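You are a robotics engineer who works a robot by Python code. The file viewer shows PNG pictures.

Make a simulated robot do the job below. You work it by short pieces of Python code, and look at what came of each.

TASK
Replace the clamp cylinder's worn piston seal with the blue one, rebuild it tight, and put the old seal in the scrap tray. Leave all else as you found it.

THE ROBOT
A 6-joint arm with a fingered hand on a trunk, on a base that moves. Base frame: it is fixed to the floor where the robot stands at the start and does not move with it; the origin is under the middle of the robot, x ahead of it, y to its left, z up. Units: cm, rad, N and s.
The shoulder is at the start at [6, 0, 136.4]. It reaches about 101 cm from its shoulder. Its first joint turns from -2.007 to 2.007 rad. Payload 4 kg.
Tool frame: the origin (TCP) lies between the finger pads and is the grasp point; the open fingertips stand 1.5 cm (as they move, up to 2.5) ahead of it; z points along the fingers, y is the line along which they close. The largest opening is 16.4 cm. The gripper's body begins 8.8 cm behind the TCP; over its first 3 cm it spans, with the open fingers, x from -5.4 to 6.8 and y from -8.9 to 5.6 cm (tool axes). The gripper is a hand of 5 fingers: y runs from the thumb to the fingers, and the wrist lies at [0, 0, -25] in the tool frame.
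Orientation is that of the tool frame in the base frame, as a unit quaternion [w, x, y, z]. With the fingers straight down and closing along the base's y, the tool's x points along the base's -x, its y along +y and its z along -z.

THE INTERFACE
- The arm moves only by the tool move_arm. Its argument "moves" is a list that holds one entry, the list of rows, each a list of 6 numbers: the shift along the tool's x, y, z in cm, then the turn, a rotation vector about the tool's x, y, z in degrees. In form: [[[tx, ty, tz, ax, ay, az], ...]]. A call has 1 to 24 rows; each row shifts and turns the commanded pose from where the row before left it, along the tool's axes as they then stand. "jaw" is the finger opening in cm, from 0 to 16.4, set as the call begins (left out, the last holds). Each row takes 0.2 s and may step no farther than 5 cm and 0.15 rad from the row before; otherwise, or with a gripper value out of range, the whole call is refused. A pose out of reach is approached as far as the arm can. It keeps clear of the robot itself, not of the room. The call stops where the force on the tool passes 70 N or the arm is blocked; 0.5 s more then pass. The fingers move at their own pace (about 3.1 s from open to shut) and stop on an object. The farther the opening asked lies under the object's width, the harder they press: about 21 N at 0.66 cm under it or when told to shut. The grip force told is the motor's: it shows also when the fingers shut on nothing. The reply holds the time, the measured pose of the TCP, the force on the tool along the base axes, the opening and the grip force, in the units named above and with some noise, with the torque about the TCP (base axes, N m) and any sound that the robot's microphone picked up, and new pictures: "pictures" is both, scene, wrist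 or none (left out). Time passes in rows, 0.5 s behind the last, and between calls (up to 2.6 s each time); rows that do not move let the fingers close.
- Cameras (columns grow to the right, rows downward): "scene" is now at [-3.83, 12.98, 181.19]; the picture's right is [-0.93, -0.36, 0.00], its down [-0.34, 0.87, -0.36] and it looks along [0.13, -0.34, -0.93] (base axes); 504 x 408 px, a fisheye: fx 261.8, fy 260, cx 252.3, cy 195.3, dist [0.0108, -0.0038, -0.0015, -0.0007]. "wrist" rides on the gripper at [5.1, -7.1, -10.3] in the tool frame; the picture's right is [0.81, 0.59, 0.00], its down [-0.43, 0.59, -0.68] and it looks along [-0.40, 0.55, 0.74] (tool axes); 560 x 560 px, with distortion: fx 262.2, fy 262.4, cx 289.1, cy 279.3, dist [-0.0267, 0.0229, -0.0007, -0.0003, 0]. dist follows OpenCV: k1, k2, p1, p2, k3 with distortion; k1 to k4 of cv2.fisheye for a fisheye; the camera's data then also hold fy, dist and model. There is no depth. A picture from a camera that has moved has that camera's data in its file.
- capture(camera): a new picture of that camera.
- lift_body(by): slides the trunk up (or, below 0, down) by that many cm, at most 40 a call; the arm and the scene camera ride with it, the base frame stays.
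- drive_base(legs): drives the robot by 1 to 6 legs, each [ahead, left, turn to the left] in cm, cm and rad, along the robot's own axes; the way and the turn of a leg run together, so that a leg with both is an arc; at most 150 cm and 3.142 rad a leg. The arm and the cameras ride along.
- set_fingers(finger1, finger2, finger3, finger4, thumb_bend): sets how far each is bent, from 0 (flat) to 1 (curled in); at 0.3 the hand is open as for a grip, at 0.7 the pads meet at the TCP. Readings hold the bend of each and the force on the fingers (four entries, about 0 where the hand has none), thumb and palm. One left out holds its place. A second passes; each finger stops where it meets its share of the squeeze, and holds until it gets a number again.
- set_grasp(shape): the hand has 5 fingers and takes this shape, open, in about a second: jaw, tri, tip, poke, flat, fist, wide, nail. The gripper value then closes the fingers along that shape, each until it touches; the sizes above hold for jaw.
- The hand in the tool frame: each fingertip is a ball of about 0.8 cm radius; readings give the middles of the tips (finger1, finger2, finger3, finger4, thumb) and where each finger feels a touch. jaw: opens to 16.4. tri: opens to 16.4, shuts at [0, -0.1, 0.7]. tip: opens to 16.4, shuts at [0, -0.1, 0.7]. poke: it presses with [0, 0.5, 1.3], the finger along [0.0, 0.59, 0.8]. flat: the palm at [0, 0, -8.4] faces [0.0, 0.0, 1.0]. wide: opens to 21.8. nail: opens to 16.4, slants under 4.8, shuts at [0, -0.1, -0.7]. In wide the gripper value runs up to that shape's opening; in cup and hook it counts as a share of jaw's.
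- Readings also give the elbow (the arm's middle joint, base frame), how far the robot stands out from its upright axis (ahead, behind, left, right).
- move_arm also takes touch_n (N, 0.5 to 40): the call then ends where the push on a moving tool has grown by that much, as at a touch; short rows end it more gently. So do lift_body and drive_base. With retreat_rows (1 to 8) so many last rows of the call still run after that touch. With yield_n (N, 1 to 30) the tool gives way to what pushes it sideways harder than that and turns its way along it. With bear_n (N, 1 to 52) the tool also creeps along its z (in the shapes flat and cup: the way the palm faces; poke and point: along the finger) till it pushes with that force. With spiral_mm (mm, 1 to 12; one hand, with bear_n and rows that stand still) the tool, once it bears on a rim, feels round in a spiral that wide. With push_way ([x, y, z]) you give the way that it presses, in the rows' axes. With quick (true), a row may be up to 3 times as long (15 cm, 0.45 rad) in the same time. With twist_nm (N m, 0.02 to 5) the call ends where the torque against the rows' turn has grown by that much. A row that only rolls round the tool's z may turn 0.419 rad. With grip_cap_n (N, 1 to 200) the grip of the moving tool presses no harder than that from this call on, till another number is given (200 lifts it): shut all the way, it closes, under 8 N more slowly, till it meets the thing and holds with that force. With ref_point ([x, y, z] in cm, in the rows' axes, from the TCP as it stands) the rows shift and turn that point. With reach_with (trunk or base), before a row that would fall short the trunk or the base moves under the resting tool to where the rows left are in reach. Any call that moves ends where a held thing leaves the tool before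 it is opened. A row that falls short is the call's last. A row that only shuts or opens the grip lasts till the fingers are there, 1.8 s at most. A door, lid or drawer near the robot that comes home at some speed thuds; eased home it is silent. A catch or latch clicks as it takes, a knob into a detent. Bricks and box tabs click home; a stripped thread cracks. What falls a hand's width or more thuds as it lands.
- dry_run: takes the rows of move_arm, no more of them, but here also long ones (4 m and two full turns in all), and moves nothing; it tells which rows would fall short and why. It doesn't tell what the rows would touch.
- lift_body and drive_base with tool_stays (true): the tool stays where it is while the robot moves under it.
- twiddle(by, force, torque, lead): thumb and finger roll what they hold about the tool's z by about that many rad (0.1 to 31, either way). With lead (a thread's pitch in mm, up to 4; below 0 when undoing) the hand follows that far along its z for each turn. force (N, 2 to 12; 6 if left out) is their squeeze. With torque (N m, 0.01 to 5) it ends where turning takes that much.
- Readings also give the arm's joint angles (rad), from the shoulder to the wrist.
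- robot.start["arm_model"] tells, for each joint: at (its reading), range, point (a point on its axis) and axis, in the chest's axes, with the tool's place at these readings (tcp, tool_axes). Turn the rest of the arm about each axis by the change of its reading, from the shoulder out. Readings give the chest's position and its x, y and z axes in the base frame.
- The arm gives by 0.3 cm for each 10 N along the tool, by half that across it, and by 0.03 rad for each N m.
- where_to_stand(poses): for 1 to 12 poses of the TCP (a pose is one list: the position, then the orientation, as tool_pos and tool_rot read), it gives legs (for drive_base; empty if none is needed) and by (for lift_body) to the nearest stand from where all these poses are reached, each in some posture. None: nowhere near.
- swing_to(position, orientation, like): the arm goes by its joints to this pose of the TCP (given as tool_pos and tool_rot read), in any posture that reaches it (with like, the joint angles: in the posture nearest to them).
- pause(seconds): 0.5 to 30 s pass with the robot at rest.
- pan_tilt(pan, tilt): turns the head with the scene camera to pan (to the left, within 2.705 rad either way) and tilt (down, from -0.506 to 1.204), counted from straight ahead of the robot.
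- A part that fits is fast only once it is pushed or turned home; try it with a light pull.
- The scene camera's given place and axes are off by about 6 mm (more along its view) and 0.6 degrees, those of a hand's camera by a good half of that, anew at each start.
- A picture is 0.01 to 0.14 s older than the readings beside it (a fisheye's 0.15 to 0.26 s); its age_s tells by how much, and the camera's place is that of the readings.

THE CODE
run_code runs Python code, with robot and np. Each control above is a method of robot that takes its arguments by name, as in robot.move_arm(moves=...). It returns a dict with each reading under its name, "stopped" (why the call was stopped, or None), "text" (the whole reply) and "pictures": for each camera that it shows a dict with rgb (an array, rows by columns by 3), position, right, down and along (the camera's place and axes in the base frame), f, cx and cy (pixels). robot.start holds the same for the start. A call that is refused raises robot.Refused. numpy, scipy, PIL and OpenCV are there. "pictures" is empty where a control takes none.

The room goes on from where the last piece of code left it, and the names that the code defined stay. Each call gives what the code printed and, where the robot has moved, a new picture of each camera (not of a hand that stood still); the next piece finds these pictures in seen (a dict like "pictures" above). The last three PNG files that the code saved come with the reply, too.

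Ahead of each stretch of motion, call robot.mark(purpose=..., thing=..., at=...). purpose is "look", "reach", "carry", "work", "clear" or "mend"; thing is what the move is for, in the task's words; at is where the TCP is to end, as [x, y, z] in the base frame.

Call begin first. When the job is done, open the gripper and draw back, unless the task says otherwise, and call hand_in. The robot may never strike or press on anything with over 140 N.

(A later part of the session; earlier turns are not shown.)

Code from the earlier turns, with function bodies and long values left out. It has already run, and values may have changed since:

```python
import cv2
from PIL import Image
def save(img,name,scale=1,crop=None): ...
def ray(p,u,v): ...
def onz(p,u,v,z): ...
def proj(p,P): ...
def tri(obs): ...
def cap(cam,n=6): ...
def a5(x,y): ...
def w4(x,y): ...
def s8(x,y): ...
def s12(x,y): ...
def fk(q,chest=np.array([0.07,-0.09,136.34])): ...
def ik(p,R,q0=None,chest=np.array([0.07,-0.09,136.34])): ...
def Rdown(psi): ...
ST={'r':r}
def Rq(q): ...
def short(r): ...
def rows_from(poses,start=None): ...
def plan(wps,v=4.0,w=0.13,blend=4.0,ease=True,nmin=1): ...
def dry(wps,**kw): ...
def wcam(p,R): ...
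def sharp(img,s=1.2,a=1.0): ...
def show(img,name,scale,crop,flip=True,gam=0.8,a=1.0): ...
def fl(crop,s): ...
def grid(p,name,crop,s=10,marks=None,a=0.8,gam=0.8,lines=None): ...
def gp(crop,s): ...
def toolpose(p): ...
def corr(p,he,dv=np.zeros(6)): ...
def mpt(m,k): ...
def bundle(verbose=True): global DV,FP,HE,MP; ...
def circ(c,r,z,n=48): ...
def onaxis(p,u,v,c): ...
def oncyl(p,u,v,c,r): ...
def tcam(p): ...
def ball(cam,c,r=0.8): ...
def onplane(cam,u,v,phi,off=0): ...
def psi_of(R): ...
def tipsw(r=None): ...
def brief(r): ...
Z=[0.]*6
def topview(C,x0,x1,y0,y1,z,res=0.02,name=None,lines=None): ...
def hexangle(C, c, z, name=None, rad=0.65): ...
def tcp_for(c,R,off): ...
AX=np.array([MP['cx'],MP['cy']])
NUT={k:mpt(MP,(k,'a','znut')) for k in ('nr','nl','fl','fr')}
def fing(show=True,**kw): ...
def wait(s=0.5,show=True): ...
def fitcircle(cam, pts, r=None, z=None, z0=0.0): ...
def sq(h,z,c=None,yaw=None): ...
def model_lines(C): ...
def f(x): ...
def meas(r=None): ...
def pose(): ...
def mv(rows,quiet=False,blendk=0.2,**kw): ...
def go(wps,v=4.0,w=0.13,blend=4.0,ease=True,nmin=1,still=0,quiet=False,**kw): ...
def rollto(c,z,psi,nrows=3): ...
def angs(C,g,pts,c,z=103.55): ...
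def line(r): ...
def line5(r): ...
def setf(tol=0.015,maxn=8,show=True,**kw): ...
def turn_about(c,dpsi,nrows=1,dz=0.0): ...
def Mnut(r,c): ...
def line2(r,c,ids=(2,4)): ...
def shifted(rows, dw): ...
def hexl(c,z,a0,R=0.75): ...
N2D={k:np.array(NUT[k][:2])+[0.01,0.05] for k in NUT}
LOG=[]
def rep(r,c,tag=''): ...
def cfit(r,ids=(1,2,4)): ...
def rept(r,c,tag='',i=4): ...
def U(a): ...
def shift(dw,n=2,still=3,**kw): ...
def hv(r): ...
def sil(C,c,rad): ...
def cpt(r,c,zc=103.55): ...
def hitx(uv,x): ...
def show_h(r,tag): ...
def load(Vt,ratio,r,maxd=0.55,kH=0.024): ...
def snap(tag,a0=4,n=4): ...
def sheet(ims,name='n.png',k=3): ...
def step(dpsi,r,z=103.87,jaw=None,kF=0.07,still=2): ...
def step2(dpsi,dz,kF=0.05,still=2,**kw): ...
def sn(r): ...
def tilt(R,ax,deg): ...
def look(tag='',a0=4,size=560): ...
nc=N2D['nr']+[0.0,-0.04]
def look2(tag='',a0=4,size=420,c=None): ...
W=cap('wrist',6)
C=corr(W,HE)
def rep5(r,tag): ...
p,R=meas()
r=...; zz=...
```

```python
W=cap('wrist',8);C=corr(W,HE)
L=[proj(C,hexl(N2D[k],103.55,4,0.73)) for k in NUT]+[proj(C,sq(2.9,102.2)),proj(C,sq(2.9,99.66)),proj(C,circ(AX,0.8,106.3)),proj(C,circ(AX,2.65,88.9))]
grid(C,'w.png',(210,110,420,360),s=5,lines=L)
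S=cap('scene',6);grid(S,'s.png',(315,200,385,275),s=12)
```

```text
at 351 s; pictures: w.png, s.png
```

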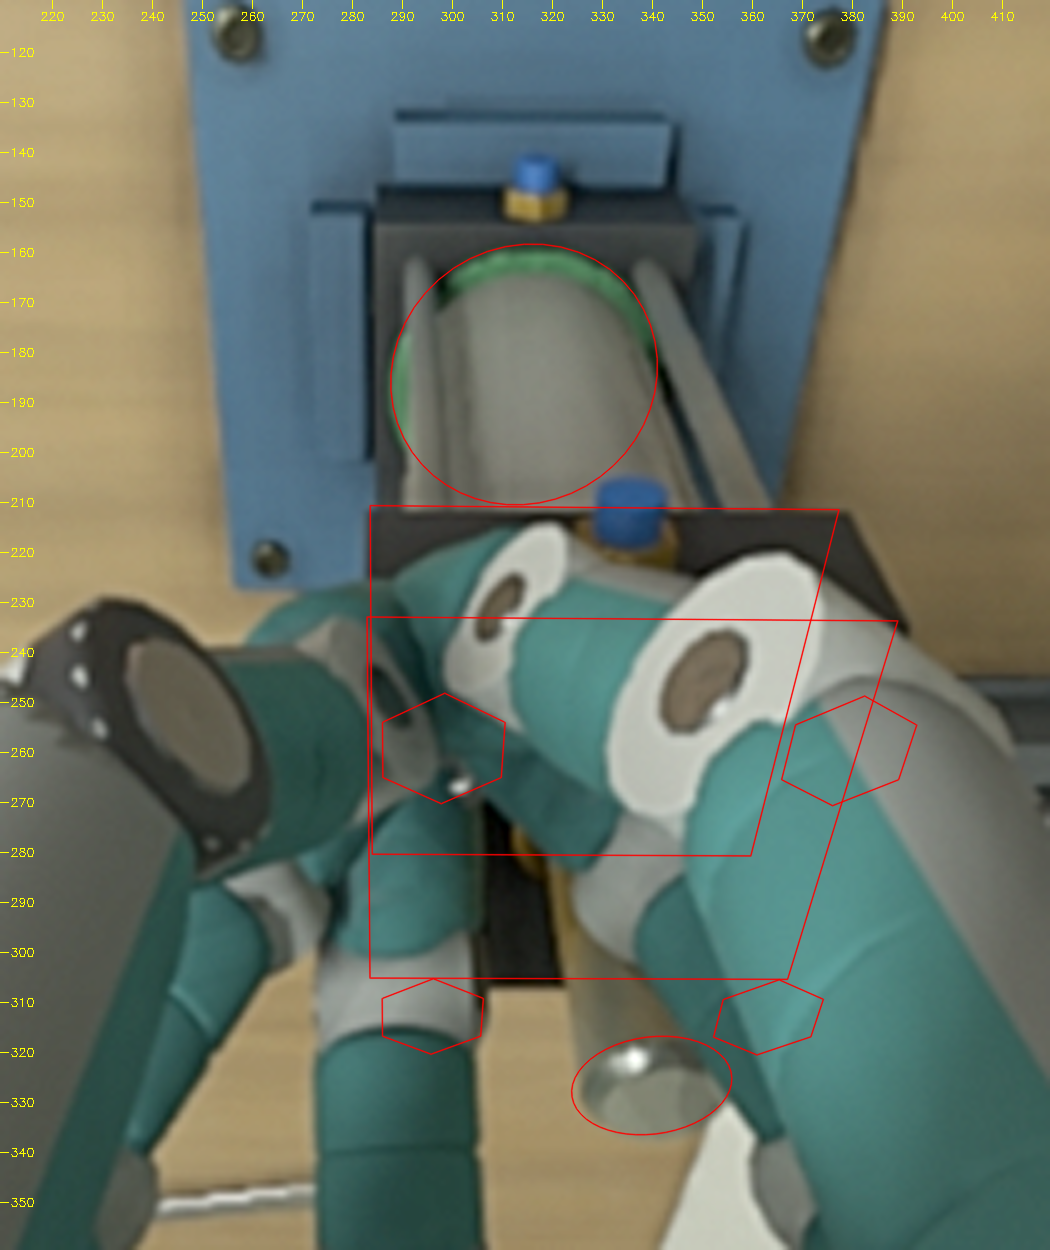

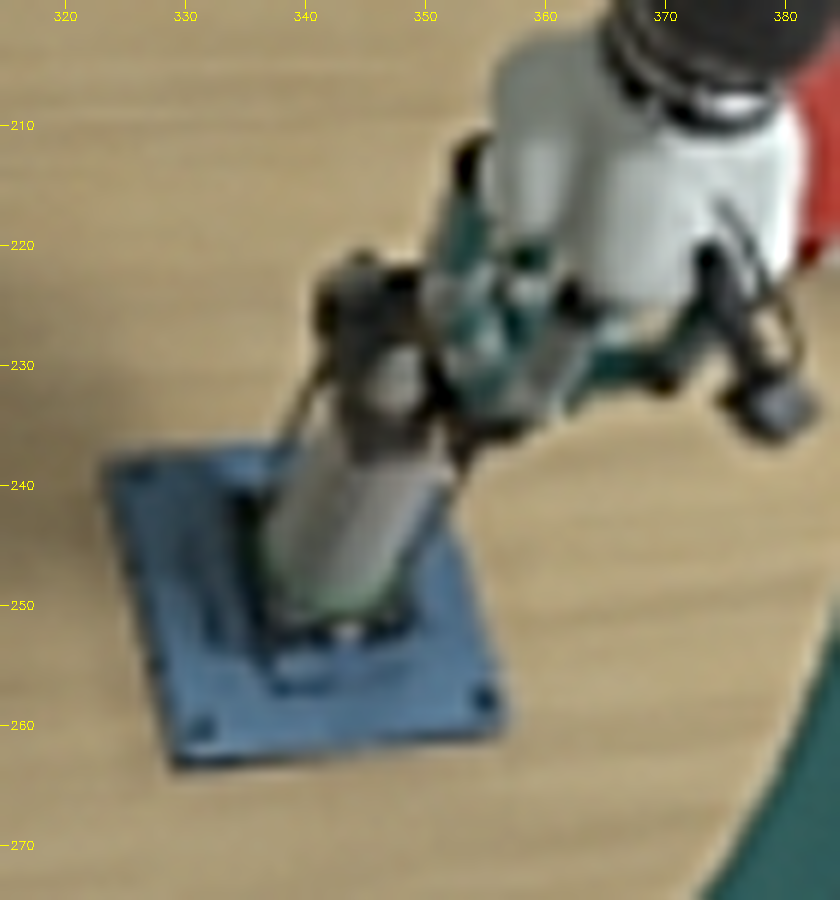

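```python
import inspect
S=cap('scene',8);W=cap('wrist',8)
Image.fromarray(cv2.resize(sharp(S['rgb']),None,fx=2.5,fy=2.5,interpolation=cv2.INTER_CUBIC)).save('s.png')
Image.fromarray(cv2.resize(sharp(W['rgb']),None,fx=2,fy=2,interpolation=cv2.INTER_CUBIC)).save('w.png')
print(ST['r']['text'])
print(robot.start['text'] if 'text' in robot.start else robot.start.keys())
print([ (l[0] if isinstance(l,(list,tuple)) else l) for l in LOG][:120])
```

```text
time_s: 351.1
tool_pos: [54.96, -21.78, 103.94]
tool_rot: [-0.005, 0.423, 0.906, -0.002]
force: [-2.0, -3.9, 5.5]
mean force: [-3.59, -2.95, 5.88]
moment: [0.05, -0.03, 0.0]
grip_width: 0.0
grasp_force: 9.6
shape: jaw
bend: [0.7, 0.68, 0.69, 0.7, 0.7]
finger forces: [9.8, 11.6, 10.8, 10.0, 11.6, 0.0]
fingertips: [[0.75, -0.39, 0.54], [0.99, 0.61, 0.83], [-0.79, 0.47, 0.65], [-0.51, -0.25, 0.78], [0.03, -0.5, 0.6]]
touch: [[0.54, -0.22, 0.92], [0.72, 0.65, 1.29], [-0.5, 0.52, 1.2], [-0.42, -0.22, 0.83], [-0.02, -0.42, 0.7]]
joint angles: [0.417, 0.75, 0.0, 1.766, -0.007, 0.632, -1.11]
elbow: [30.42, -11.03, 159.62]
joints allow a turn about the tool's z of: [4.014, -1.92]
trunk travel left (down, up): [-89.2, 9.8]
robot x, y, heading: [0.49, -0.26, -0.003]
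stands out: [61.2, 30.8, 30.8, 30.8]
chest position: [0.1, -0.07, 136.31]
chest axes: [[1.0, -0.0001, -0.0009], [0.0001, 1.0, 0.0003], [0.0009, -0.0003, 1.0]]
head pan, tilt: [-0.002, 0.848]
stops so far: 2, the hardest at 118 N
time_s: 0.0
tool_pos: [25.35, -40.59, 105.81]
tool_rot: [0.0, 0.0, 1.0, 0.0]
force: [-0.5, 0.4, -0.2]
moment: [-0.01, -0.03, 0.03]
grip_width: 16.4
grasp_force: 0.0
shape: jaw
bend: [0.3, 0.3, 0.3, 0.3, 0.3]
finger forces: [0.1, 0.1, 0.1, 0.0, 0.1, 0.0]
fingertips: [[8.51, -2.77, 0.71], [5.3, 7.3, 0.71], [-5.27, 7.33, 0.72], [-8.54, -2.77, 0.72], [-0.02, -9.05, 0.68]]
joint angles: [1.127, 0.552, 0.0, 2.082, 0.0, 0.506, -2.698]
elbow: [15.28, -19.78, 164.52]
trunk travel left (down, up): [-89.2, 9.8]
robot x, y, heading: [0.49, -0.26, -0.003]
stands out: [35.0, 30.8, 30.8, 50.5]
chest position: [0.07, -0.09, 136.34]
chest axes: [[1.0, 0.0, -0.0004], [0.0, 1.0, 0.0008], [0.0004, -0.0008, 1.0]]
head pan, tilt: [-1.201, 1.201]
['hover', 'set', 'set', 'dn', 'dn', 'dn', 'dn', 'dn', 'dn', 'up', 'poke', 'dn', 'dn', 'dn', 'dn', 'tw', 'tw', 'tw', 'light', 'drag', 'drag', 'drag', 'back', 'hover', 'dn', 'ld', 'ld', 'push', 'push', 'push', 'push', 'push', 'push', 'push', 'up', 'up', 'up', 'up', 'hover', 'mv', 'dn', 'ld', 'ld', 'ld', 'ld', 'tilt', 'ld', 'ld', 'push', 'above', 'down', 'grip', 'turn', 'turn', 'cw', 'cw', 'cw', 'ease', 'open', 'grip', 'pull', 'pull', 'st', 'st', 'st', 'st', 'open', 'hover', 'dn', 'ld', 'ld', 'ld', 'ld', 'hover', 'dn', 'ld', 'hover', 'hover', 'dn', 'dn', 'ld', 'f2', 'above', 'down', 'grip', 'hold', 'dn', 'ld', 'ld', 'ld', 'ld', 'ld', 'tw', 'hold', 'open', 'down', 'cap7', 'tw', 'tw', 'open', 'down', 'cap7', 'cap10']
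at 351 s; pictures: s.png, w.png
```

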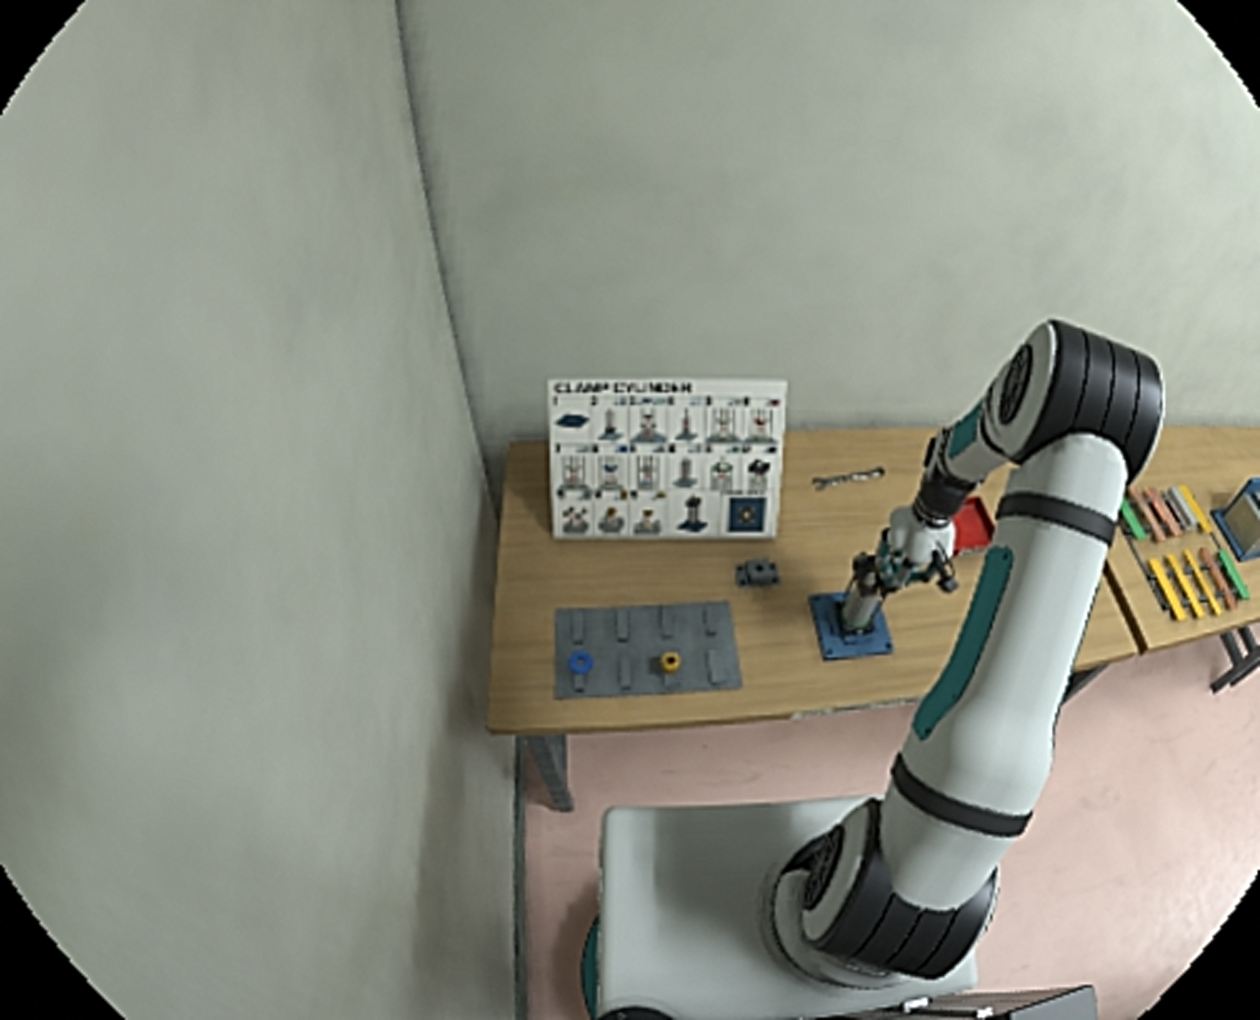

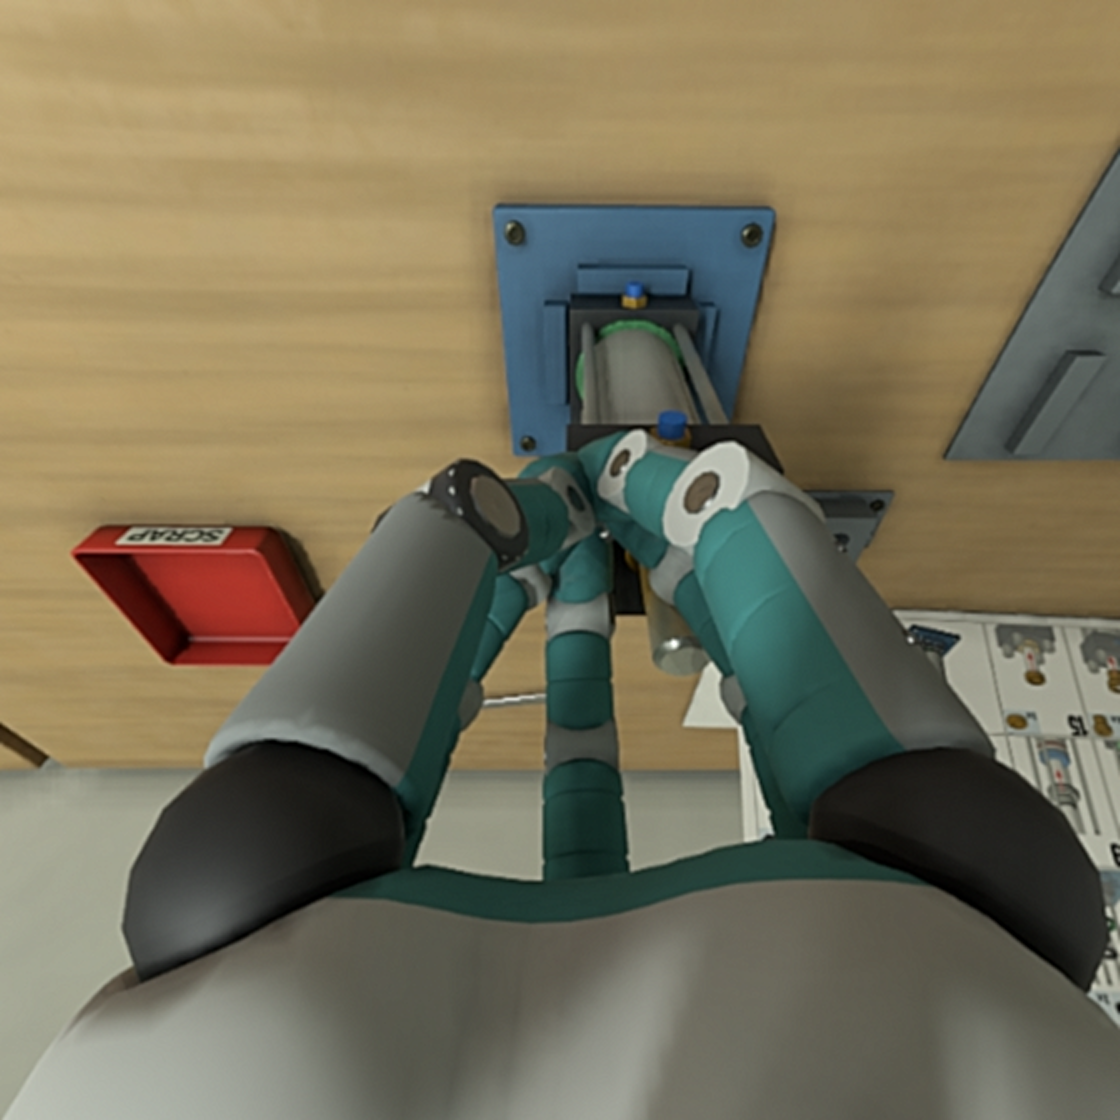

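```python
import linecache
fn=mv.__code__.co_filename; print(fn, rep5.__code__.co_filename, cap.__code__.co_filename)
import re
pat=re.sub(r'\d+',r'\\d+',re.escape(fn))
ks=[k for k in linecache.cache if re.fullmatch(pat,k)]
print(len(ks))
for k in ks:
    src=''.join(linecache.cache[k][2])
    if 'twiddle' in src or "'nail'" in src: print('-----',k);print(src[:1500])
```

```text
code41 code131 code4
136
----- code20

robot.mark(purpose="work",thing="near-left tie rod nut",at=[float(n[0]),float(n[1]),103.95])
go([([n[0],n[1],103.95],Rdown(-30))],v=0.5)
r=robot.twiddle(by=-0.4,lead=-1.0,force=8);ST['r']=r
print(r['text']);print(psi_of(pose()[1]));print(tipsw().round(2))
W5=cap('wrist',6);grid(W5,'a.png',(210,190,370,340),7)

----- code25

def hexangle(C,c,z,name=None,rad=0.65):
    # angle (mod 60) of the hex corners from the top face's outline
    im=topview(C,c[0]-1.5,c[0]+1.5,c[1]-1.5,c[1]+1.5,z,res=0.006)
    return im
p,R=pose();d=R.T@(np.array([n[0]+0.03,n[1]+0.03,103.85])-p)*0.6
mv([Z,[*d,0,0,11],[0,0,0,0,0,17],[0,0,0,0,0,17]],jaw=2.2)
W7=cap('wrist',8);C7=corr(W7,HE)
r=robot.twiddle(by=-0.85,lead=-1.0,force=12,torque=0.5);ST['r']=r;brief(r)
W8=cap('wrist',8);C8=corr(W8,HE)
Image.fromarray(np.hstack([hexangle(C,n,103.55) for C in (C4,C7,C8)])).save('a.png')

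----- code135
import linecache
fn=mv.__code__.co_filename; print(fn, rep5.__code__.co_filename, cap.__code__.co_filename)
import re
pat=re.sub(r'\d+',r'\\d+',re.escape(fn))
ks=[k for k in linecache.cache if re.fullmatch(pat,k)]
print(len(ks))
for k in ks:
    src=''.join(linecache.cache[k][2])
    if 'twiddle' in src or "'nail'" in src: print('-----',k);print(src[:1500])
at 351 s; pictures: none, as the robot has not moved
```

```python
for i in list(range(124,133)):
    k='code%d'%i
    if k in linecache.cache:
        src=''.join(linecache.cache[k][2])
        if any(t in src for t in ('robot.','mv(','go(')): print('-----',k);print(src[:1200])
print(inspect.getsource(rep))
for l in LOG[-14:]:
    r=[x for x in l if isinstance(x,dict)][0]
    print(l[0],r['time_s'],r['tool_pos'],round(psi_of(Rq(r['tool_rot'])),1),r.get('mean force',r['force']),r['moment'],r['grip_width'],r['finger forces'],r['fingertips'])
```

```text
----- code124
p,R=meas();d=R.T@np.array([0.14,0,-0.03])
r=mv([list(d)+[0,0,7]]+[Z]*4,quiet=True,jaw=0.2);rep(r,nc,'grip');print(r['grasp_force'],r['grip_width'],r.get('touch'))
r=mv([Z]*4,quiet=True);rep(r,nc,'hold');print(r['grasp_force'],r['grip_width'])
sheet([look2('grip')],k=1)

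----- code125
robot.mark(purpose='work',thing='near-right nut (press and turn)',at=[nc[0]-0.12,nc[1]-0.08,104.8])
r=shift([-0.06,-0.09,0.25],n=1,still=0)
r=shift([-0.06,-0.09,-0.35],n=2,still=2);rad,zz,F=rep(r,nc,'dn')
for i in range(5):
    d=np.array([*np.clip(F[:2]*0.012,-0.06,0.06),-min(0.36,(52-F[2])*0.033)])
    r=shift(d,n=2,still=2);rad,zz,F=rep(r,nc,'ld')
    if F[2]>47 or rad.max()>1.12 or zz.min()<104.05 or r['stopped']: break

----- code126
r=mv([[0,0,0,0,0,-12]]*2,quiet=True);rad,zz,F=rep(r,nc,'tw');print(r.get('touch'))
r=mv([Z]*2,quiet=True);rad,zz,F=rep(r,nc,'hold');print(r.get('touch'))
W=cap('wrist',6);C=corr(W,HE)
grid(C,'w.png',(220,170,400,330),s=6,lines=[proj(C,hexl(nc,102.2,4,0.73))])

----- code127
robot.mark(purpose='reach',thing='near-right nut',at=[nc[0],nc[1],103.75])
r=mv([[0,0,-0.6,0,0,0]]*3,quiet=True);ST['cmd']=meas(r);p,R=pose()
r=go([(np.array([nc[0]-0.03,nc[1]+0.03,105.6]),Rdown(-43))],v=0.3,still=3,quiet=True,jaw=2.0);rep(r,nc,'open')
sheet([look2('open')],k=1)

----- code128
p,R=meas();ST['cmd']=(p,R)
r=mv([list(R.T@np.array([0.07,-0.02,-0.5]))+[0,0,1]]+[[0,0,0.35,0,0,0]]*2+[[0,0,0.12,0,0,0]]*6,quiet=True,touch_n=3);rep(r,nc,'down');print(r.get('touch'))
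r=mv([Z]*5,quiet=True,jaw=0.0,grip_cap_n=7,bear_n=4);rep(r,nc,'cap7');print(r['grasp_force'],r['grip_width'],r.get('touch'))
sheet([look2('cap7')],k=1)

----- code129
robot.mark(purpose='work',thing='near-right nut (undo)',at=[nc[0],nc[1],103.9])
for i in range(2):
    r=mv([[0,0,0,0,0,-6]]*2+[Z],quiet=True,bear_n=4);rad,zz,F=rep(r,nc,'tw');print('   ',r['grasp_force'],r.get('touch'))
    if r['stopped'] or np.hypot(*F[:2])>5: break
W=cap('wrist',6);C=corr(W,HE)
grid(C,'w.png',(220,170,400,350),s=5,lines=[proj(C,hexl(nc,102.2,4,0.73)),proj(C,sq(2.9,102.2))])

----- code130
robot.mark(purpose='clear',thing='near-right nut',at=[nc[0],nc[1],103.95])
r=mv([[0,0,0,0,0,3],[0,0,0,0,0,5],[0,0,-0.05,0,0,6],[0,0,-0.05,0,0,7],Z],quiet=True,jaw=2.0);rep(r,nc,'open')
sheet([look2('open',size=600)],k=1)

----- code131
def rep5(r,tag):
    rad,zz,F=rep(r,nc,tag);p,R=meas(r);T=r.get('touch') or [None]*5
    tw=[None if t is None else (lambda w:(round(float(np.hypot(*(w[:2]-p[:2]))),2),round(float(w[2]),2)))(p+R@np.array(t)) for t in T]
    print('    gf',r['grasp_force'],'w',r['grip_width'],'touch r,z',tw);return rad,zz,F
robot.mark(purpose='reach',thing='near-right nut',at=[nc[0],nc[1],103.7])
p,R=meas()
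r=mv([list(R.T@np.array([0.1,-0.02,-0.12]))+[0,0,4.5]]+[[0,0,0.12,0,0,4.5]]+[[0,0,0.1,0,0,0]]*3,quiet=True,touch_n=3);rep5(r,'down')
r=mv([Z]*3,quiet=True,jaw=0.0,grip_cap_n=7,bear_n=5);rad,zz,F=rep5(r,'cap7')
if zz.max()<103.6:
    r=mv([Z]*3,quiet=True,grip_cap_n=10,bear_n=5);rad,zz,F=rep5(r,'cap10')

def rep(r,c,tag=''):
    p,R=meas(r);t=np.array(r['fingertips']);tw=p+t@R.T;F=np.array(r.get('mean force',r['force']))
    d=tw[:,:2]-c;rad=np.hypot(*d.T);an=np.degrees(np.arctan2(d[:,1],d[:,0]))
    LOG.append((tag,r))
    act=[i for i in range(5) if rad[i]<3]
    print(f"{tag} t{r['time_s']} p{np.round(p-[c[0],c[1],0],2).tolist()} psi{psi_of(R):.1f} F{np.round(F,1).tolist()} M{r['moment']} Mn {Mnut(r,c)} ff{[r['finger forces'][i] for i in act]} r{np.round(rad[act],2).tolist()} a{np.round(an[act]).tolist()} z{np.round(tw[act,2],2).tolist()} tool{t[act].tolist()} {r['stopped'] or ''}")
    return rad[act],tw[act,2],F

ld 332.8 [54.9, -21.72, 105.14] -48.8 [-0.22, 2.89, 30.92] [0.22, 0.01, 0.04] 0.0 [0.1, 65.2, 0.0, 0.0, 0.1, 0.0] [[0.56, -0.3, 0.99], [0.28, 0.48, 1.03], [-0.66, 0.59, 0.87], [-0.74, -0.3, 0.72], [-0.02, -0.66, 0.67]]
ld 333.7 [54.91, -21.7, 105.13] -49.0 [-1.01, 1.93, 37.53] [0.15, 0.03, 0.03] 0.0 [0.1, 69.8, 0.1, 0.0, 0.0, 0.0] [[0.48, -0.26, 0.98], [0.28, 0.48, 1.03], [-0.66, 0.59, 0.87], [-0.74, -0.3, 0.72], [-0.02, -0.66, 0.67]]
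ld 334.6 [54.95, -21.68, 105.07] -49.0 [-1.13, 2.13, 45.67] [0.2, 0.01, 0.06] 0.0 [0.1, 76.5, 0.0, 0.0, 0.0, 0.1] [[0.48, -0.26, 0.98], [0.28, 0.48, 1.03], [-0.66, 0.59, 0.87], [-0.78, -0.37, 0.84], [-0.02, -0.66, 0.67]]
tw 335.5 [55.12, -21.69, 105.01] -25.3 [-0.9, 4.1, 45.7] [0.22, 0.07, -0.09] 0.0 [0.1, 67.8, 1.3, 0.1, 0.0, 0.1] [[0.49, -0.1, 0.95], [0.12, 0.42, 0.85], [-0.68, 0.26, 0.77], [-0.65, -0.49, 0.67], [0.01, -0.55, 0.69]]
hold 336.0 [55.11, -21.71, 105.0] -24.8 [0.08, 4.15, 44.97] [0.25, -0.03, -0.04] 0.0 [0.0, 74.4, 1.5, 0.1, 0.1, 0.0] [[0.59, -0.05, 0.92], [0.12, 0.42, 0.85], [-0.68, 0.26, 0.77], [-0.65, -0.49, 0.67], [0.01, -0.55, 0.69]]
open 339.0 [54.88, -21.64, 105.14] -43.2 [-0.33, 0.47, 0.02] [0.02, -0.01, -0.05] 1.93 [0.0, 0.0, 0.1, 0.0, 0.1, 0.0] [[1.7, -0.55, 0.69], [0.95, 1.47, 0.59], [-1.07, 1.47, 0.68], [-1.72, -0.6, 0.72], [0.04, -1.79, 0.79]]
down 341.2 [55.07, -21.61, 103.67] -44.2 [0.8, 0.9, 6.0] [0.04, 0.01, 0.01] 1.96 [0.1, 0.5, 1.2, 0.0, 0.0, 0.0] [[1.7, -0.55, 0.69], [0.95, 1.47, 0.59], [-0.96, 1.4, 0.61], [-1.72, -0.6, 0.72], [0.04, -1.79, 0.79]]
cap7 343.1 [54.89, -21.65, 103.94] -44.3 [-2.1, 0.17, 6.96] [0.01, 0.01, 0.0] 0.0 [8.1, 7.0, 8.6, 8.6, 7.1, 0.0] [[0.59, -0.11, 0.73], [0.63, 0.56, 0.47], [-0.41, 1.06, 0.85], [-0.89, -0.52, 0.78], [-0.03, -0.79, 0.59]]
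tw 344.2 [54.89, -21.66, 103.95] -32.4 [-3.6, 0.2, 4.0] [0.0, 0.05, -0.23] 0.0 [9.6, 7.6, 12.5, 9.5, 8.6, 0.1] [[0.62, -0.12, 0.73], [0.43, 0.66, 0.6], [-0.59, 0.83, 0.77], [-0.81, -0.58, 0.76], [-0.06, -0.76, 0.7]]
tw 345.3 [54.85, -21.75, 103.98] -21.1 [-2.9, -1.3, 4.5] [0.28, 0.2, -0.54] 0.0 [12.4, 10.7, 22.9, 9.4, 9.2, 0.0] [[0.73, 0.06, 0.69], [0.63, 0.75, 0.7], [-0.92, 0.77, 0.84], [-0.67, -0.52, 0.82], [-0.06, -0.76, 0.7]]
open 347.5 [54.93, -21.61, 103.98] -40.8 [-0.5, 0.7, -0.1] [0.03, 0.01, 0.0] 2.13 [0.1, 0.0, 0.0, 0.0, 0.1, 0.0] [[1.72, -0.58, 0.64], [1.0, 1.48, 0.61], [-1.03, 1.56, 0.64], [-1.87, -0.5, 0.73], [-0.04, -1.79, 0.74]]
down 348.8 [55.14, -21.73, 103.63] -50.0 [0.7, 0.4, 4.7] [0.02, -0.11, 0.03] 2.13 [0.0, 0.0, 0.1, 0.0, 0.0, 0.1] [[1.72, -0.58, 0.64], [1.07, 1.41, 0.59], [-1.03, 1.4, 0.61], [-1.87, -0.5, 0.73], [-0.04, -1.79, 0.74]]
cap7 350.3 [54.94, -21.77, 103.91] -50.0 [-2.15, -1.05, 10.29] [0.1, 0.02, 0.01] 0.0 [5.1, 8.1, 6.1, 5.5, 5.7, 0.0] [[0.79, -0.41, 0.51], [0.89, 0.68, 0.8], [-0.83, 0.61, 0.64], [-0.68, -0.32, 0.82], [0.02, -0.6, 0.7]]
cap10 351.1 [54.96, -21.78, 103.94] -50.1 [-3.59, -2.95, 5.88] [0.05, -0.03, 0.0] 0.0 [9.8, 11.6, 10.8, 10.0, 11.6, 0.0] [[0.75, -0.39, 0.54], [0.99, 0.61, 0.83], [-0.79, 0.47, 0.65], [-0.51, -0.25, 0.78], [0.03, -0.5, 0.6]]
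at 351 s; pictures: none, as the robot has not moved
```

```python
from scipy.optimize import least_squares
for i,l in enumerate(LOG):
    r=[x for x in l if isinstance(x,dict)][0]
    ff=np.array(r['finger forces'][:5]);t=np.array(r['fingertips']);act=np.where(ff>1)[0]
    if len(act)>=3:
        f=least_squares(lambda x:np.hypot(t[act,0]-x[0],t[act,1]-x[1])-x[2],[0,0,1]).x
        T=r.get('touch')
        print(i,l[0],'z',r['tool_pos'][2],'psi',round(psi_of(Rq(r['tool_rot']))),'w',r['grip_width'],'gf',r['grasp_force'],'ff',ff[act],'circle',f.round(2),'tz',t[act,2],'F',r.get('mean force',r['force']),'Mz',r['moment'][2])
        if T: print('      touch-tip',[(np.array(T[j])-t[j]).round(2).tolist() for j in act if T[j] is not None])
```

```text
7 dn z 104.45 psi -55 w 7.73 gf 16.2 ff [16.8 10.2  4.9] circle [-0.91 -0.43  1.27] tz [0.08 0.69 0.83] F [1.98, 2.74, 21.61] Mz -0.02
      touch-tip [[-0.11, -0.19, 0.67], [0.41, -0.27, 0.07], [-0.05, 0.63, 0.14]]
51 grip z 103.81 psi -175 w 1.38 gf 14.2 ff [7.2 5.7 9.6] circle [0.22 0.04 1.27] tz [0.59 0.5  0.57] F [1.04, 0.14, -0.03] Mz -0.03
      touch-tip [[-0.4, -0.38, 0.09], [0.49, -0.31, 0.01], [0.01, 0.57, -0.09]]
52 turn z 103.73 psi -161 w 1.31 gf 18.8 ff [ 8.8 10.8 15.7] circle [-0.02  0.04  1.25] tz [0.59 0.47 0.57] F [1.45, 1.21, -0.11] Mz -0.07
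      touch-tip [[-0.44, -0.39, 0.04], [0.46, -0.38, 0.0], [-0.08, 0.44, -0.04]]
53 turn z 103.92 psi -147 w 1.3 gf 17.0 ff [9.2 4.9 9.6] circle [ 0.33 -0.    1.16] tz [0.63 0.48 0.53] F [-1.24, -1.59, 0.05] Mz 0.01
      touch-tip [[-0.36, -0.3, 0.03], [0.26, -0.42, 0.01], [0.21, 0.38, -0.01]]
54 cw z 103.89 psi -157 w 1.31 gf 20.6 ff [15.   6.2 17. ] circle [0.42 0.1  1.14] tz [0.59 0.41 0.53] F [-1.58, -0.94, 0.12] Mz 0.06
      touch-tip [[-0.23, -0.39, 0.0], [0.44, -0.41, -0.02], [0.33, 0.28, -0.05]]
55 cw z 103.87 psi -167 w 1.34 gf 20.6 ff [16.2  4.  18.6] circle [0.57 0.05 1.17] tz [0.54 0.26 0.43] F [-1.91, 0.71, 0.2] Mz 0.11
      touch-tip [[-0.24, -0.41, 0.1], [0.6, -0.22, -0.04], [0.35, 0.33, 0.13]]
59 grip z 103.77 psi -170 w 1.36 gf 18.5 ff [ 7.7  7.6 13.8] circle [0.05 0.07 1.22] tz [0.51 0.53 0.48] F [0.08, 0.77, 0.16] Mz -0.02
      touch-tip [[-0.41, -0.32, -0.06], [0.44, -0.38, -0.1], [-0.06, 0.39, -0.01]]
60 pull z 103.81 psi -170 w 1.34 gf 18.2 ff [ 8.   8.3 13.6] circle [0.11 0.05 1.2 ] tz [0.51 0.59 0.48] F [-0.03, 0.68, -2.39] Mz -0.01
      touch-tip [[-0.32, -0.36, -0.01], [0.44, -0.28, -0.06], [0.01, 0.52, 0.05]]
61 pull z 103.7 psi -170 w 1.33 gf 17.3 ff [ 8.2  7.8 13. ] circle [0.13 0.02 1.21] tz [0.51 0.62 0.67] F [0.81, 0.47, -5.66] Mz 0.0
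      touch-tip [[-0.41, -0.36, -0.03], [0.39, -0.39, -0.03], [0.04, 0.52, -0.23]]
62 st z 103.88 psi -162 w 1.27 gf 17.5 ff [ 7.   8.7 12.3] circle [0.02 0.06 1.24] tz [0.41 0.58 0.67] F [1.0, 0.7, -6.14] Mz -0.06
      touch-tip [[-0.37, -0.4, 0.05], [0.4, -0.39, 0.02], [-0.07, 0.55, -0.08]]
63 st z 103.89 psi -154 w 1.26 gf 16.5 ff [ 7.6  8.9 12. ] circle [0.11 0.09 1.27] tz [0.47 0.58 0.67] F [0.21, 0.02, -4.06] Mz -0.05
      touch-tip [[-0.4, -0.45, 0.05], [0.29, -0.35, 0.0], [0.06, 0.53, -0.04]]
64 st z 103.91 psi -154 w 1.3 gf 16.9 ff [ 7.7  8.2 12.1] circle [0.11 0.09 1.27] tz [0.47 0.58 0.67] F [0.84, 0.51, -4.99] Mz -0.01
      touch-tip [[-0.31, -0.41, 0.08], [0.35, -0.43, -0.02], [0.04, 0.5, -0.1]]
65 st z 104.11 psi -154 w 1.29 gf 17.4 ff [ 6.9  8.6 12.5] circle [0.1  0.02 1.21] tz [0.54 0.58 0.67] F [0.76, 0.46, -8.61] Mz -0.02
      touch-tip [[-0.36, -0.31, -0.07], [0.12, -0.4, 0.03], [0.08, 0.48, -0.1]]
96 cap7 z 103.94 psi -44 w 0.0 gf 6.6 ff [8.1 7.  8.6 8.6 7.1] circle [-0.25  0.15  0.93] tz [0.73 0.47 0.85 0.78 0.59] F [-2.1, 0.17, 6.96] Mz 0.0
      touch-tip [[-0.16, -0.05, 0.04], [-0.22, -0.11, 0.21], [-0.09, -0.35, 0.18], [0.19, 0.23, 0.09], [0.0, 0.27, -0.01]]
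97 tw z 103.95 psi -32 w 0.0 gf 7.0 ff [ 9.6  7.6 12.5  9.5  8.6] circle [-0.22  0.07  0.86] tz [0.73 0.6  0.77 0.76 0.7 ] F [-3.6, 0.2, 4.0] Mz -0.23
      touch-tip [[-0.06, 0.13, 0.13], [-0.09, -0.21, 0.24], [0.02, -0.14, 0.1], [0.03, 0.27, 0.48], [-0.01, 0.32, 0.05]]
98 tw z 103.98 psi -21 w 0.0 gf 6.8 ff [12.4 10.7 22.9  9.4  9.2] circle [-0.16  0.22  0.93] tz [0.69 0.7  0.84 0.82 0.7 ] F [-2.9, -1.3, 4.5] Mz -0.54
      touch-tip [[-0.08, 0.02, 0.18], [-0.17, -0.17, 0.29], [-0.61, 2.06, -2.44], [-0.02, 0.25, 0.2], [-0.08, 0.16, 0.09]]
101 cap7 z 103.91 psi -50 w 0.0 gf 6.1 ff [5.1 8.1 6.1 5.5 5.7] circle [0.07 0.28 0.94] tz [0.51 0.8  0.64 0.82 0.7 ] F [-2.15, -1.05, 10.29] Mz 0.01
      touch-tip [[-0.14, 0.15, 0.09], [-0.28, -0.11, 0.29], [0.38, 0.04, 0.48], [0.2, 0.23, 0.11], [-0.04, 0.22, 0.0]]
102 cap10 z 103.94 psi -50 w 0.0 gf 9.6 ff [ 9.8 11.6 10.8 10.  11.6] circle [0.14 0.36 0.91] tz [0.54 0.83 0.65 0.78 0.6 ] F [-3.59, -2.95, 5.88] Mz 0.0
      touch-tip [[-0.21, 0.17, 0.38], [-0.27, 0.04, 0.46], [0.29, 0.05, 0.55], [0.09, 0.03, 0.05], [-0.05, 0.08, 0.1]]
at 351 s; pictures: none, as the robot has not moved
```

```python
W=cap('wrist',24);C=corr(W,HE)
a=grid(C,None,(255,200,345,300),s=10,gam=0.55,a=1.0)
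b=grid(C,None,(255,200,345,300),s=10,gam=0.55,a=1.0,lines=[proj(C,hexl(nc,102.2,4,0.73)),proj(C,hexl(nc,103.55,4,0.73)),proj(C,sq(2.9,102.2))]+[proj(C,hexl(N2D[k],103.55,4,0.73)) for k in ('nl','fl','fr')],marks=proj(C,tipsw()))
Image.fromarray(np.hstack([a,b])).save('w.png')
print(tipsw().round(2))
```

```text
[[ 54.17 -21.46 103.41]
 [ 54.78 -20.63 103.11]
 [ 55.82 -22.08 103.28]
 [ 55.09 -22.33 103.16]
 [ 54.55 -22.08 103.34]]
at 351 s; pictures: w.png
```

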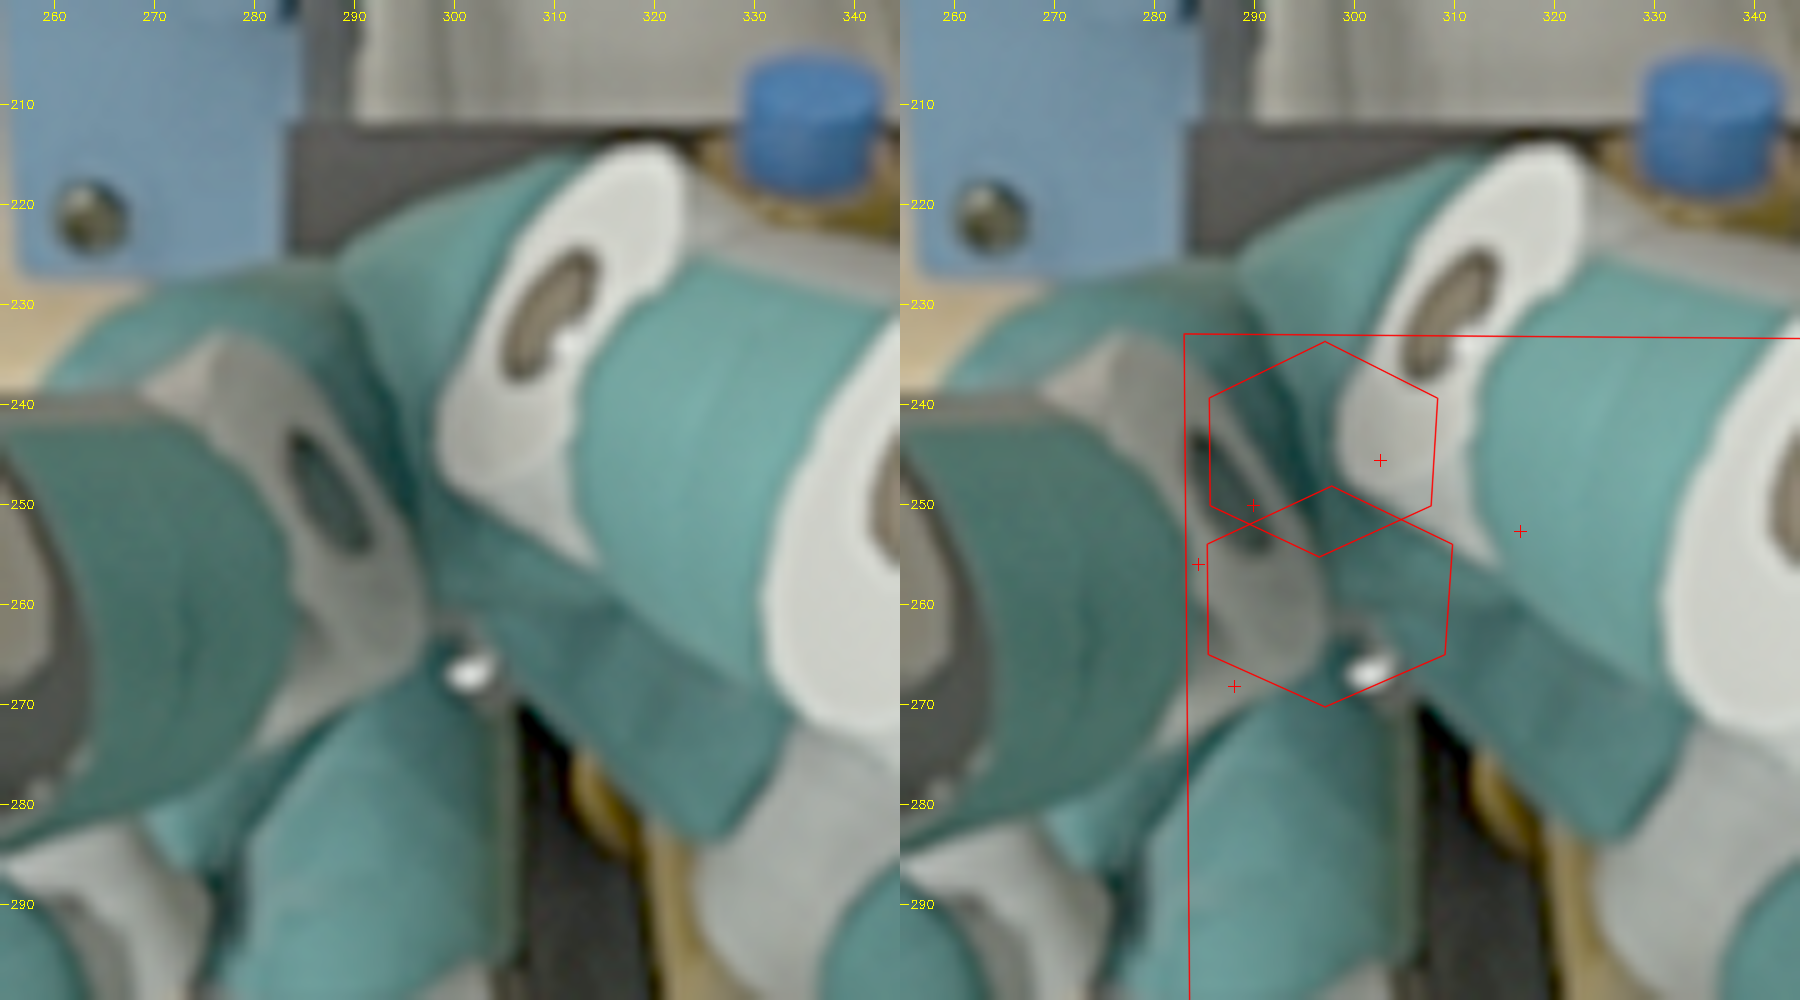

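```python
robot.mark(purpose='work',thing='near-right nut (undo)',at=[nc[0],nc[1],103.95])
ST['cmd']=meas()
p,R=meas();d=R.T@np.array([-0.04,-0.03,0])
r=mv([list(d)+[0,0,-6]]+[[0,0,0,0,0,-6]]*2+[Z]*2,quiet=True,bear_n=4);rad,zz,F=rep5(r,'tw')
print(r.get('touch'))
W=cap('wrist',12);C=corr(W,HE)
grid(C,'w.png',(245,190,365,320),s=7,gam=0.55,a=1.0,lines=[proj(C,hexl(nc,103.55,4,0.73)),proj(C,sq(2.9,102.2))])
```

```text
tw t352.2 p[0.07, -0.25, 104.07] psi-32.3 F[-3.0, -3.4, 4.8] M[0.02, -0.04, -0.02] Mn -0.03 ff[0.1, 11.7, 11.7, 0.1, 0.1] r[0.7, 0.91, 1.23, 0.75, 0.55] a[-162.0, 119.0, -23.0, -82.0, -112.0] z[103.39, 103.24, 103.36, 103.29, 103.48] tool[[0.64, -0.36, 0.68], [0.99, 0.61, 0.83], [-1.03, 0.37, 0.71], [-0.3, -0.4, 0.78], [0.09, -0.37, 0.59]] 
    gf 10.1 w 0.0 touch r,z [None, (0.94, 102.9), (0.91, 102.49), None, None]
[None, [0.66, 0.66, 1.17], [-0.65, 0.64, 1.58], None, None]
at 352 s; pictures: scene, wrist, w.png
```

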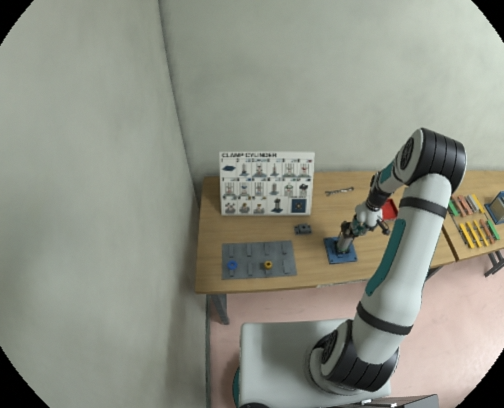

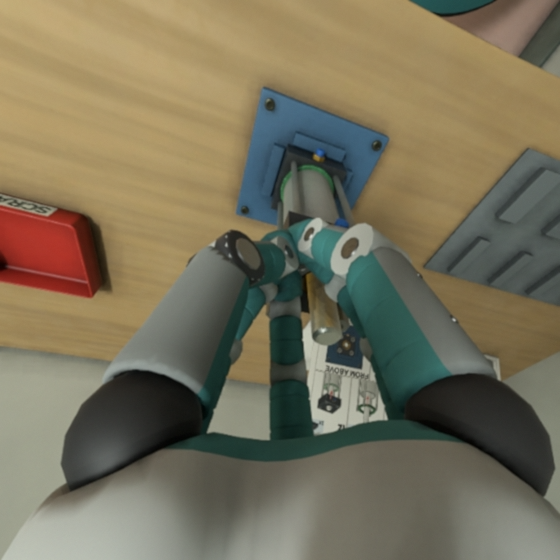

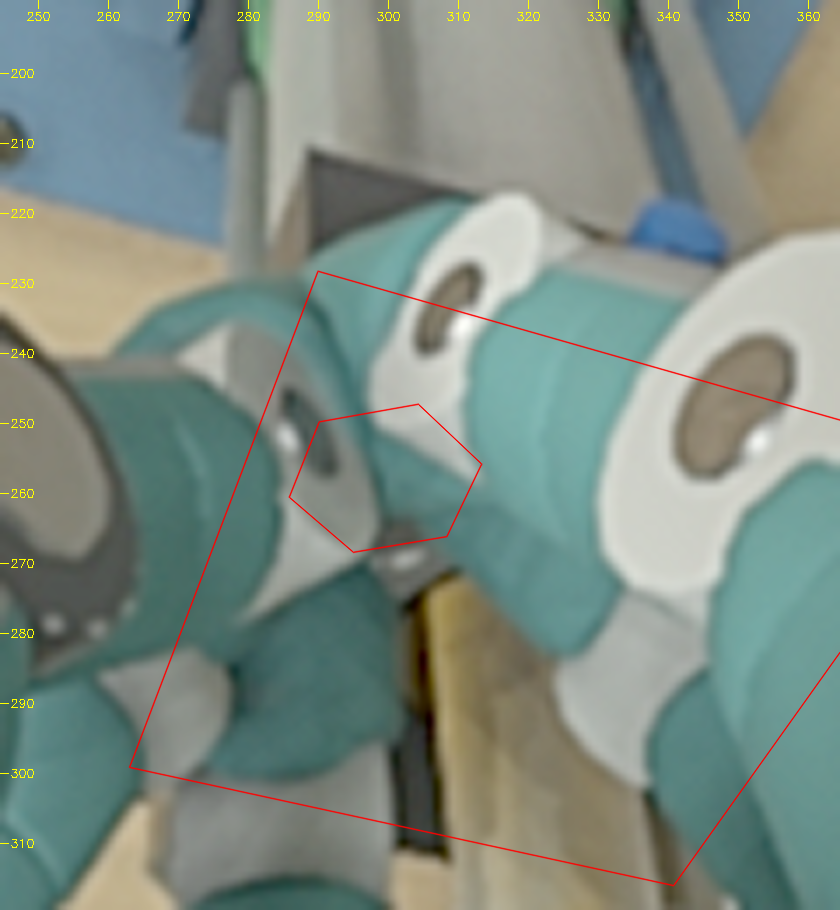

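```python
W=cap('wrist',24);C=corr(W,HE)
a=grid(C,None,(235,130,385,360),s=6,gam=0.6,a=1.0)
b=grid(C,None,(235,130,385,360),s=6,gam=0.6,a=1.0,lines=model_lines(C)+[proj(C,hexl(nc,103.55,4,0.73))])
Image.fromarray(np.hstack([a,b])).save('w.png')
```

```text
at 352 s; pictures: w.png
```

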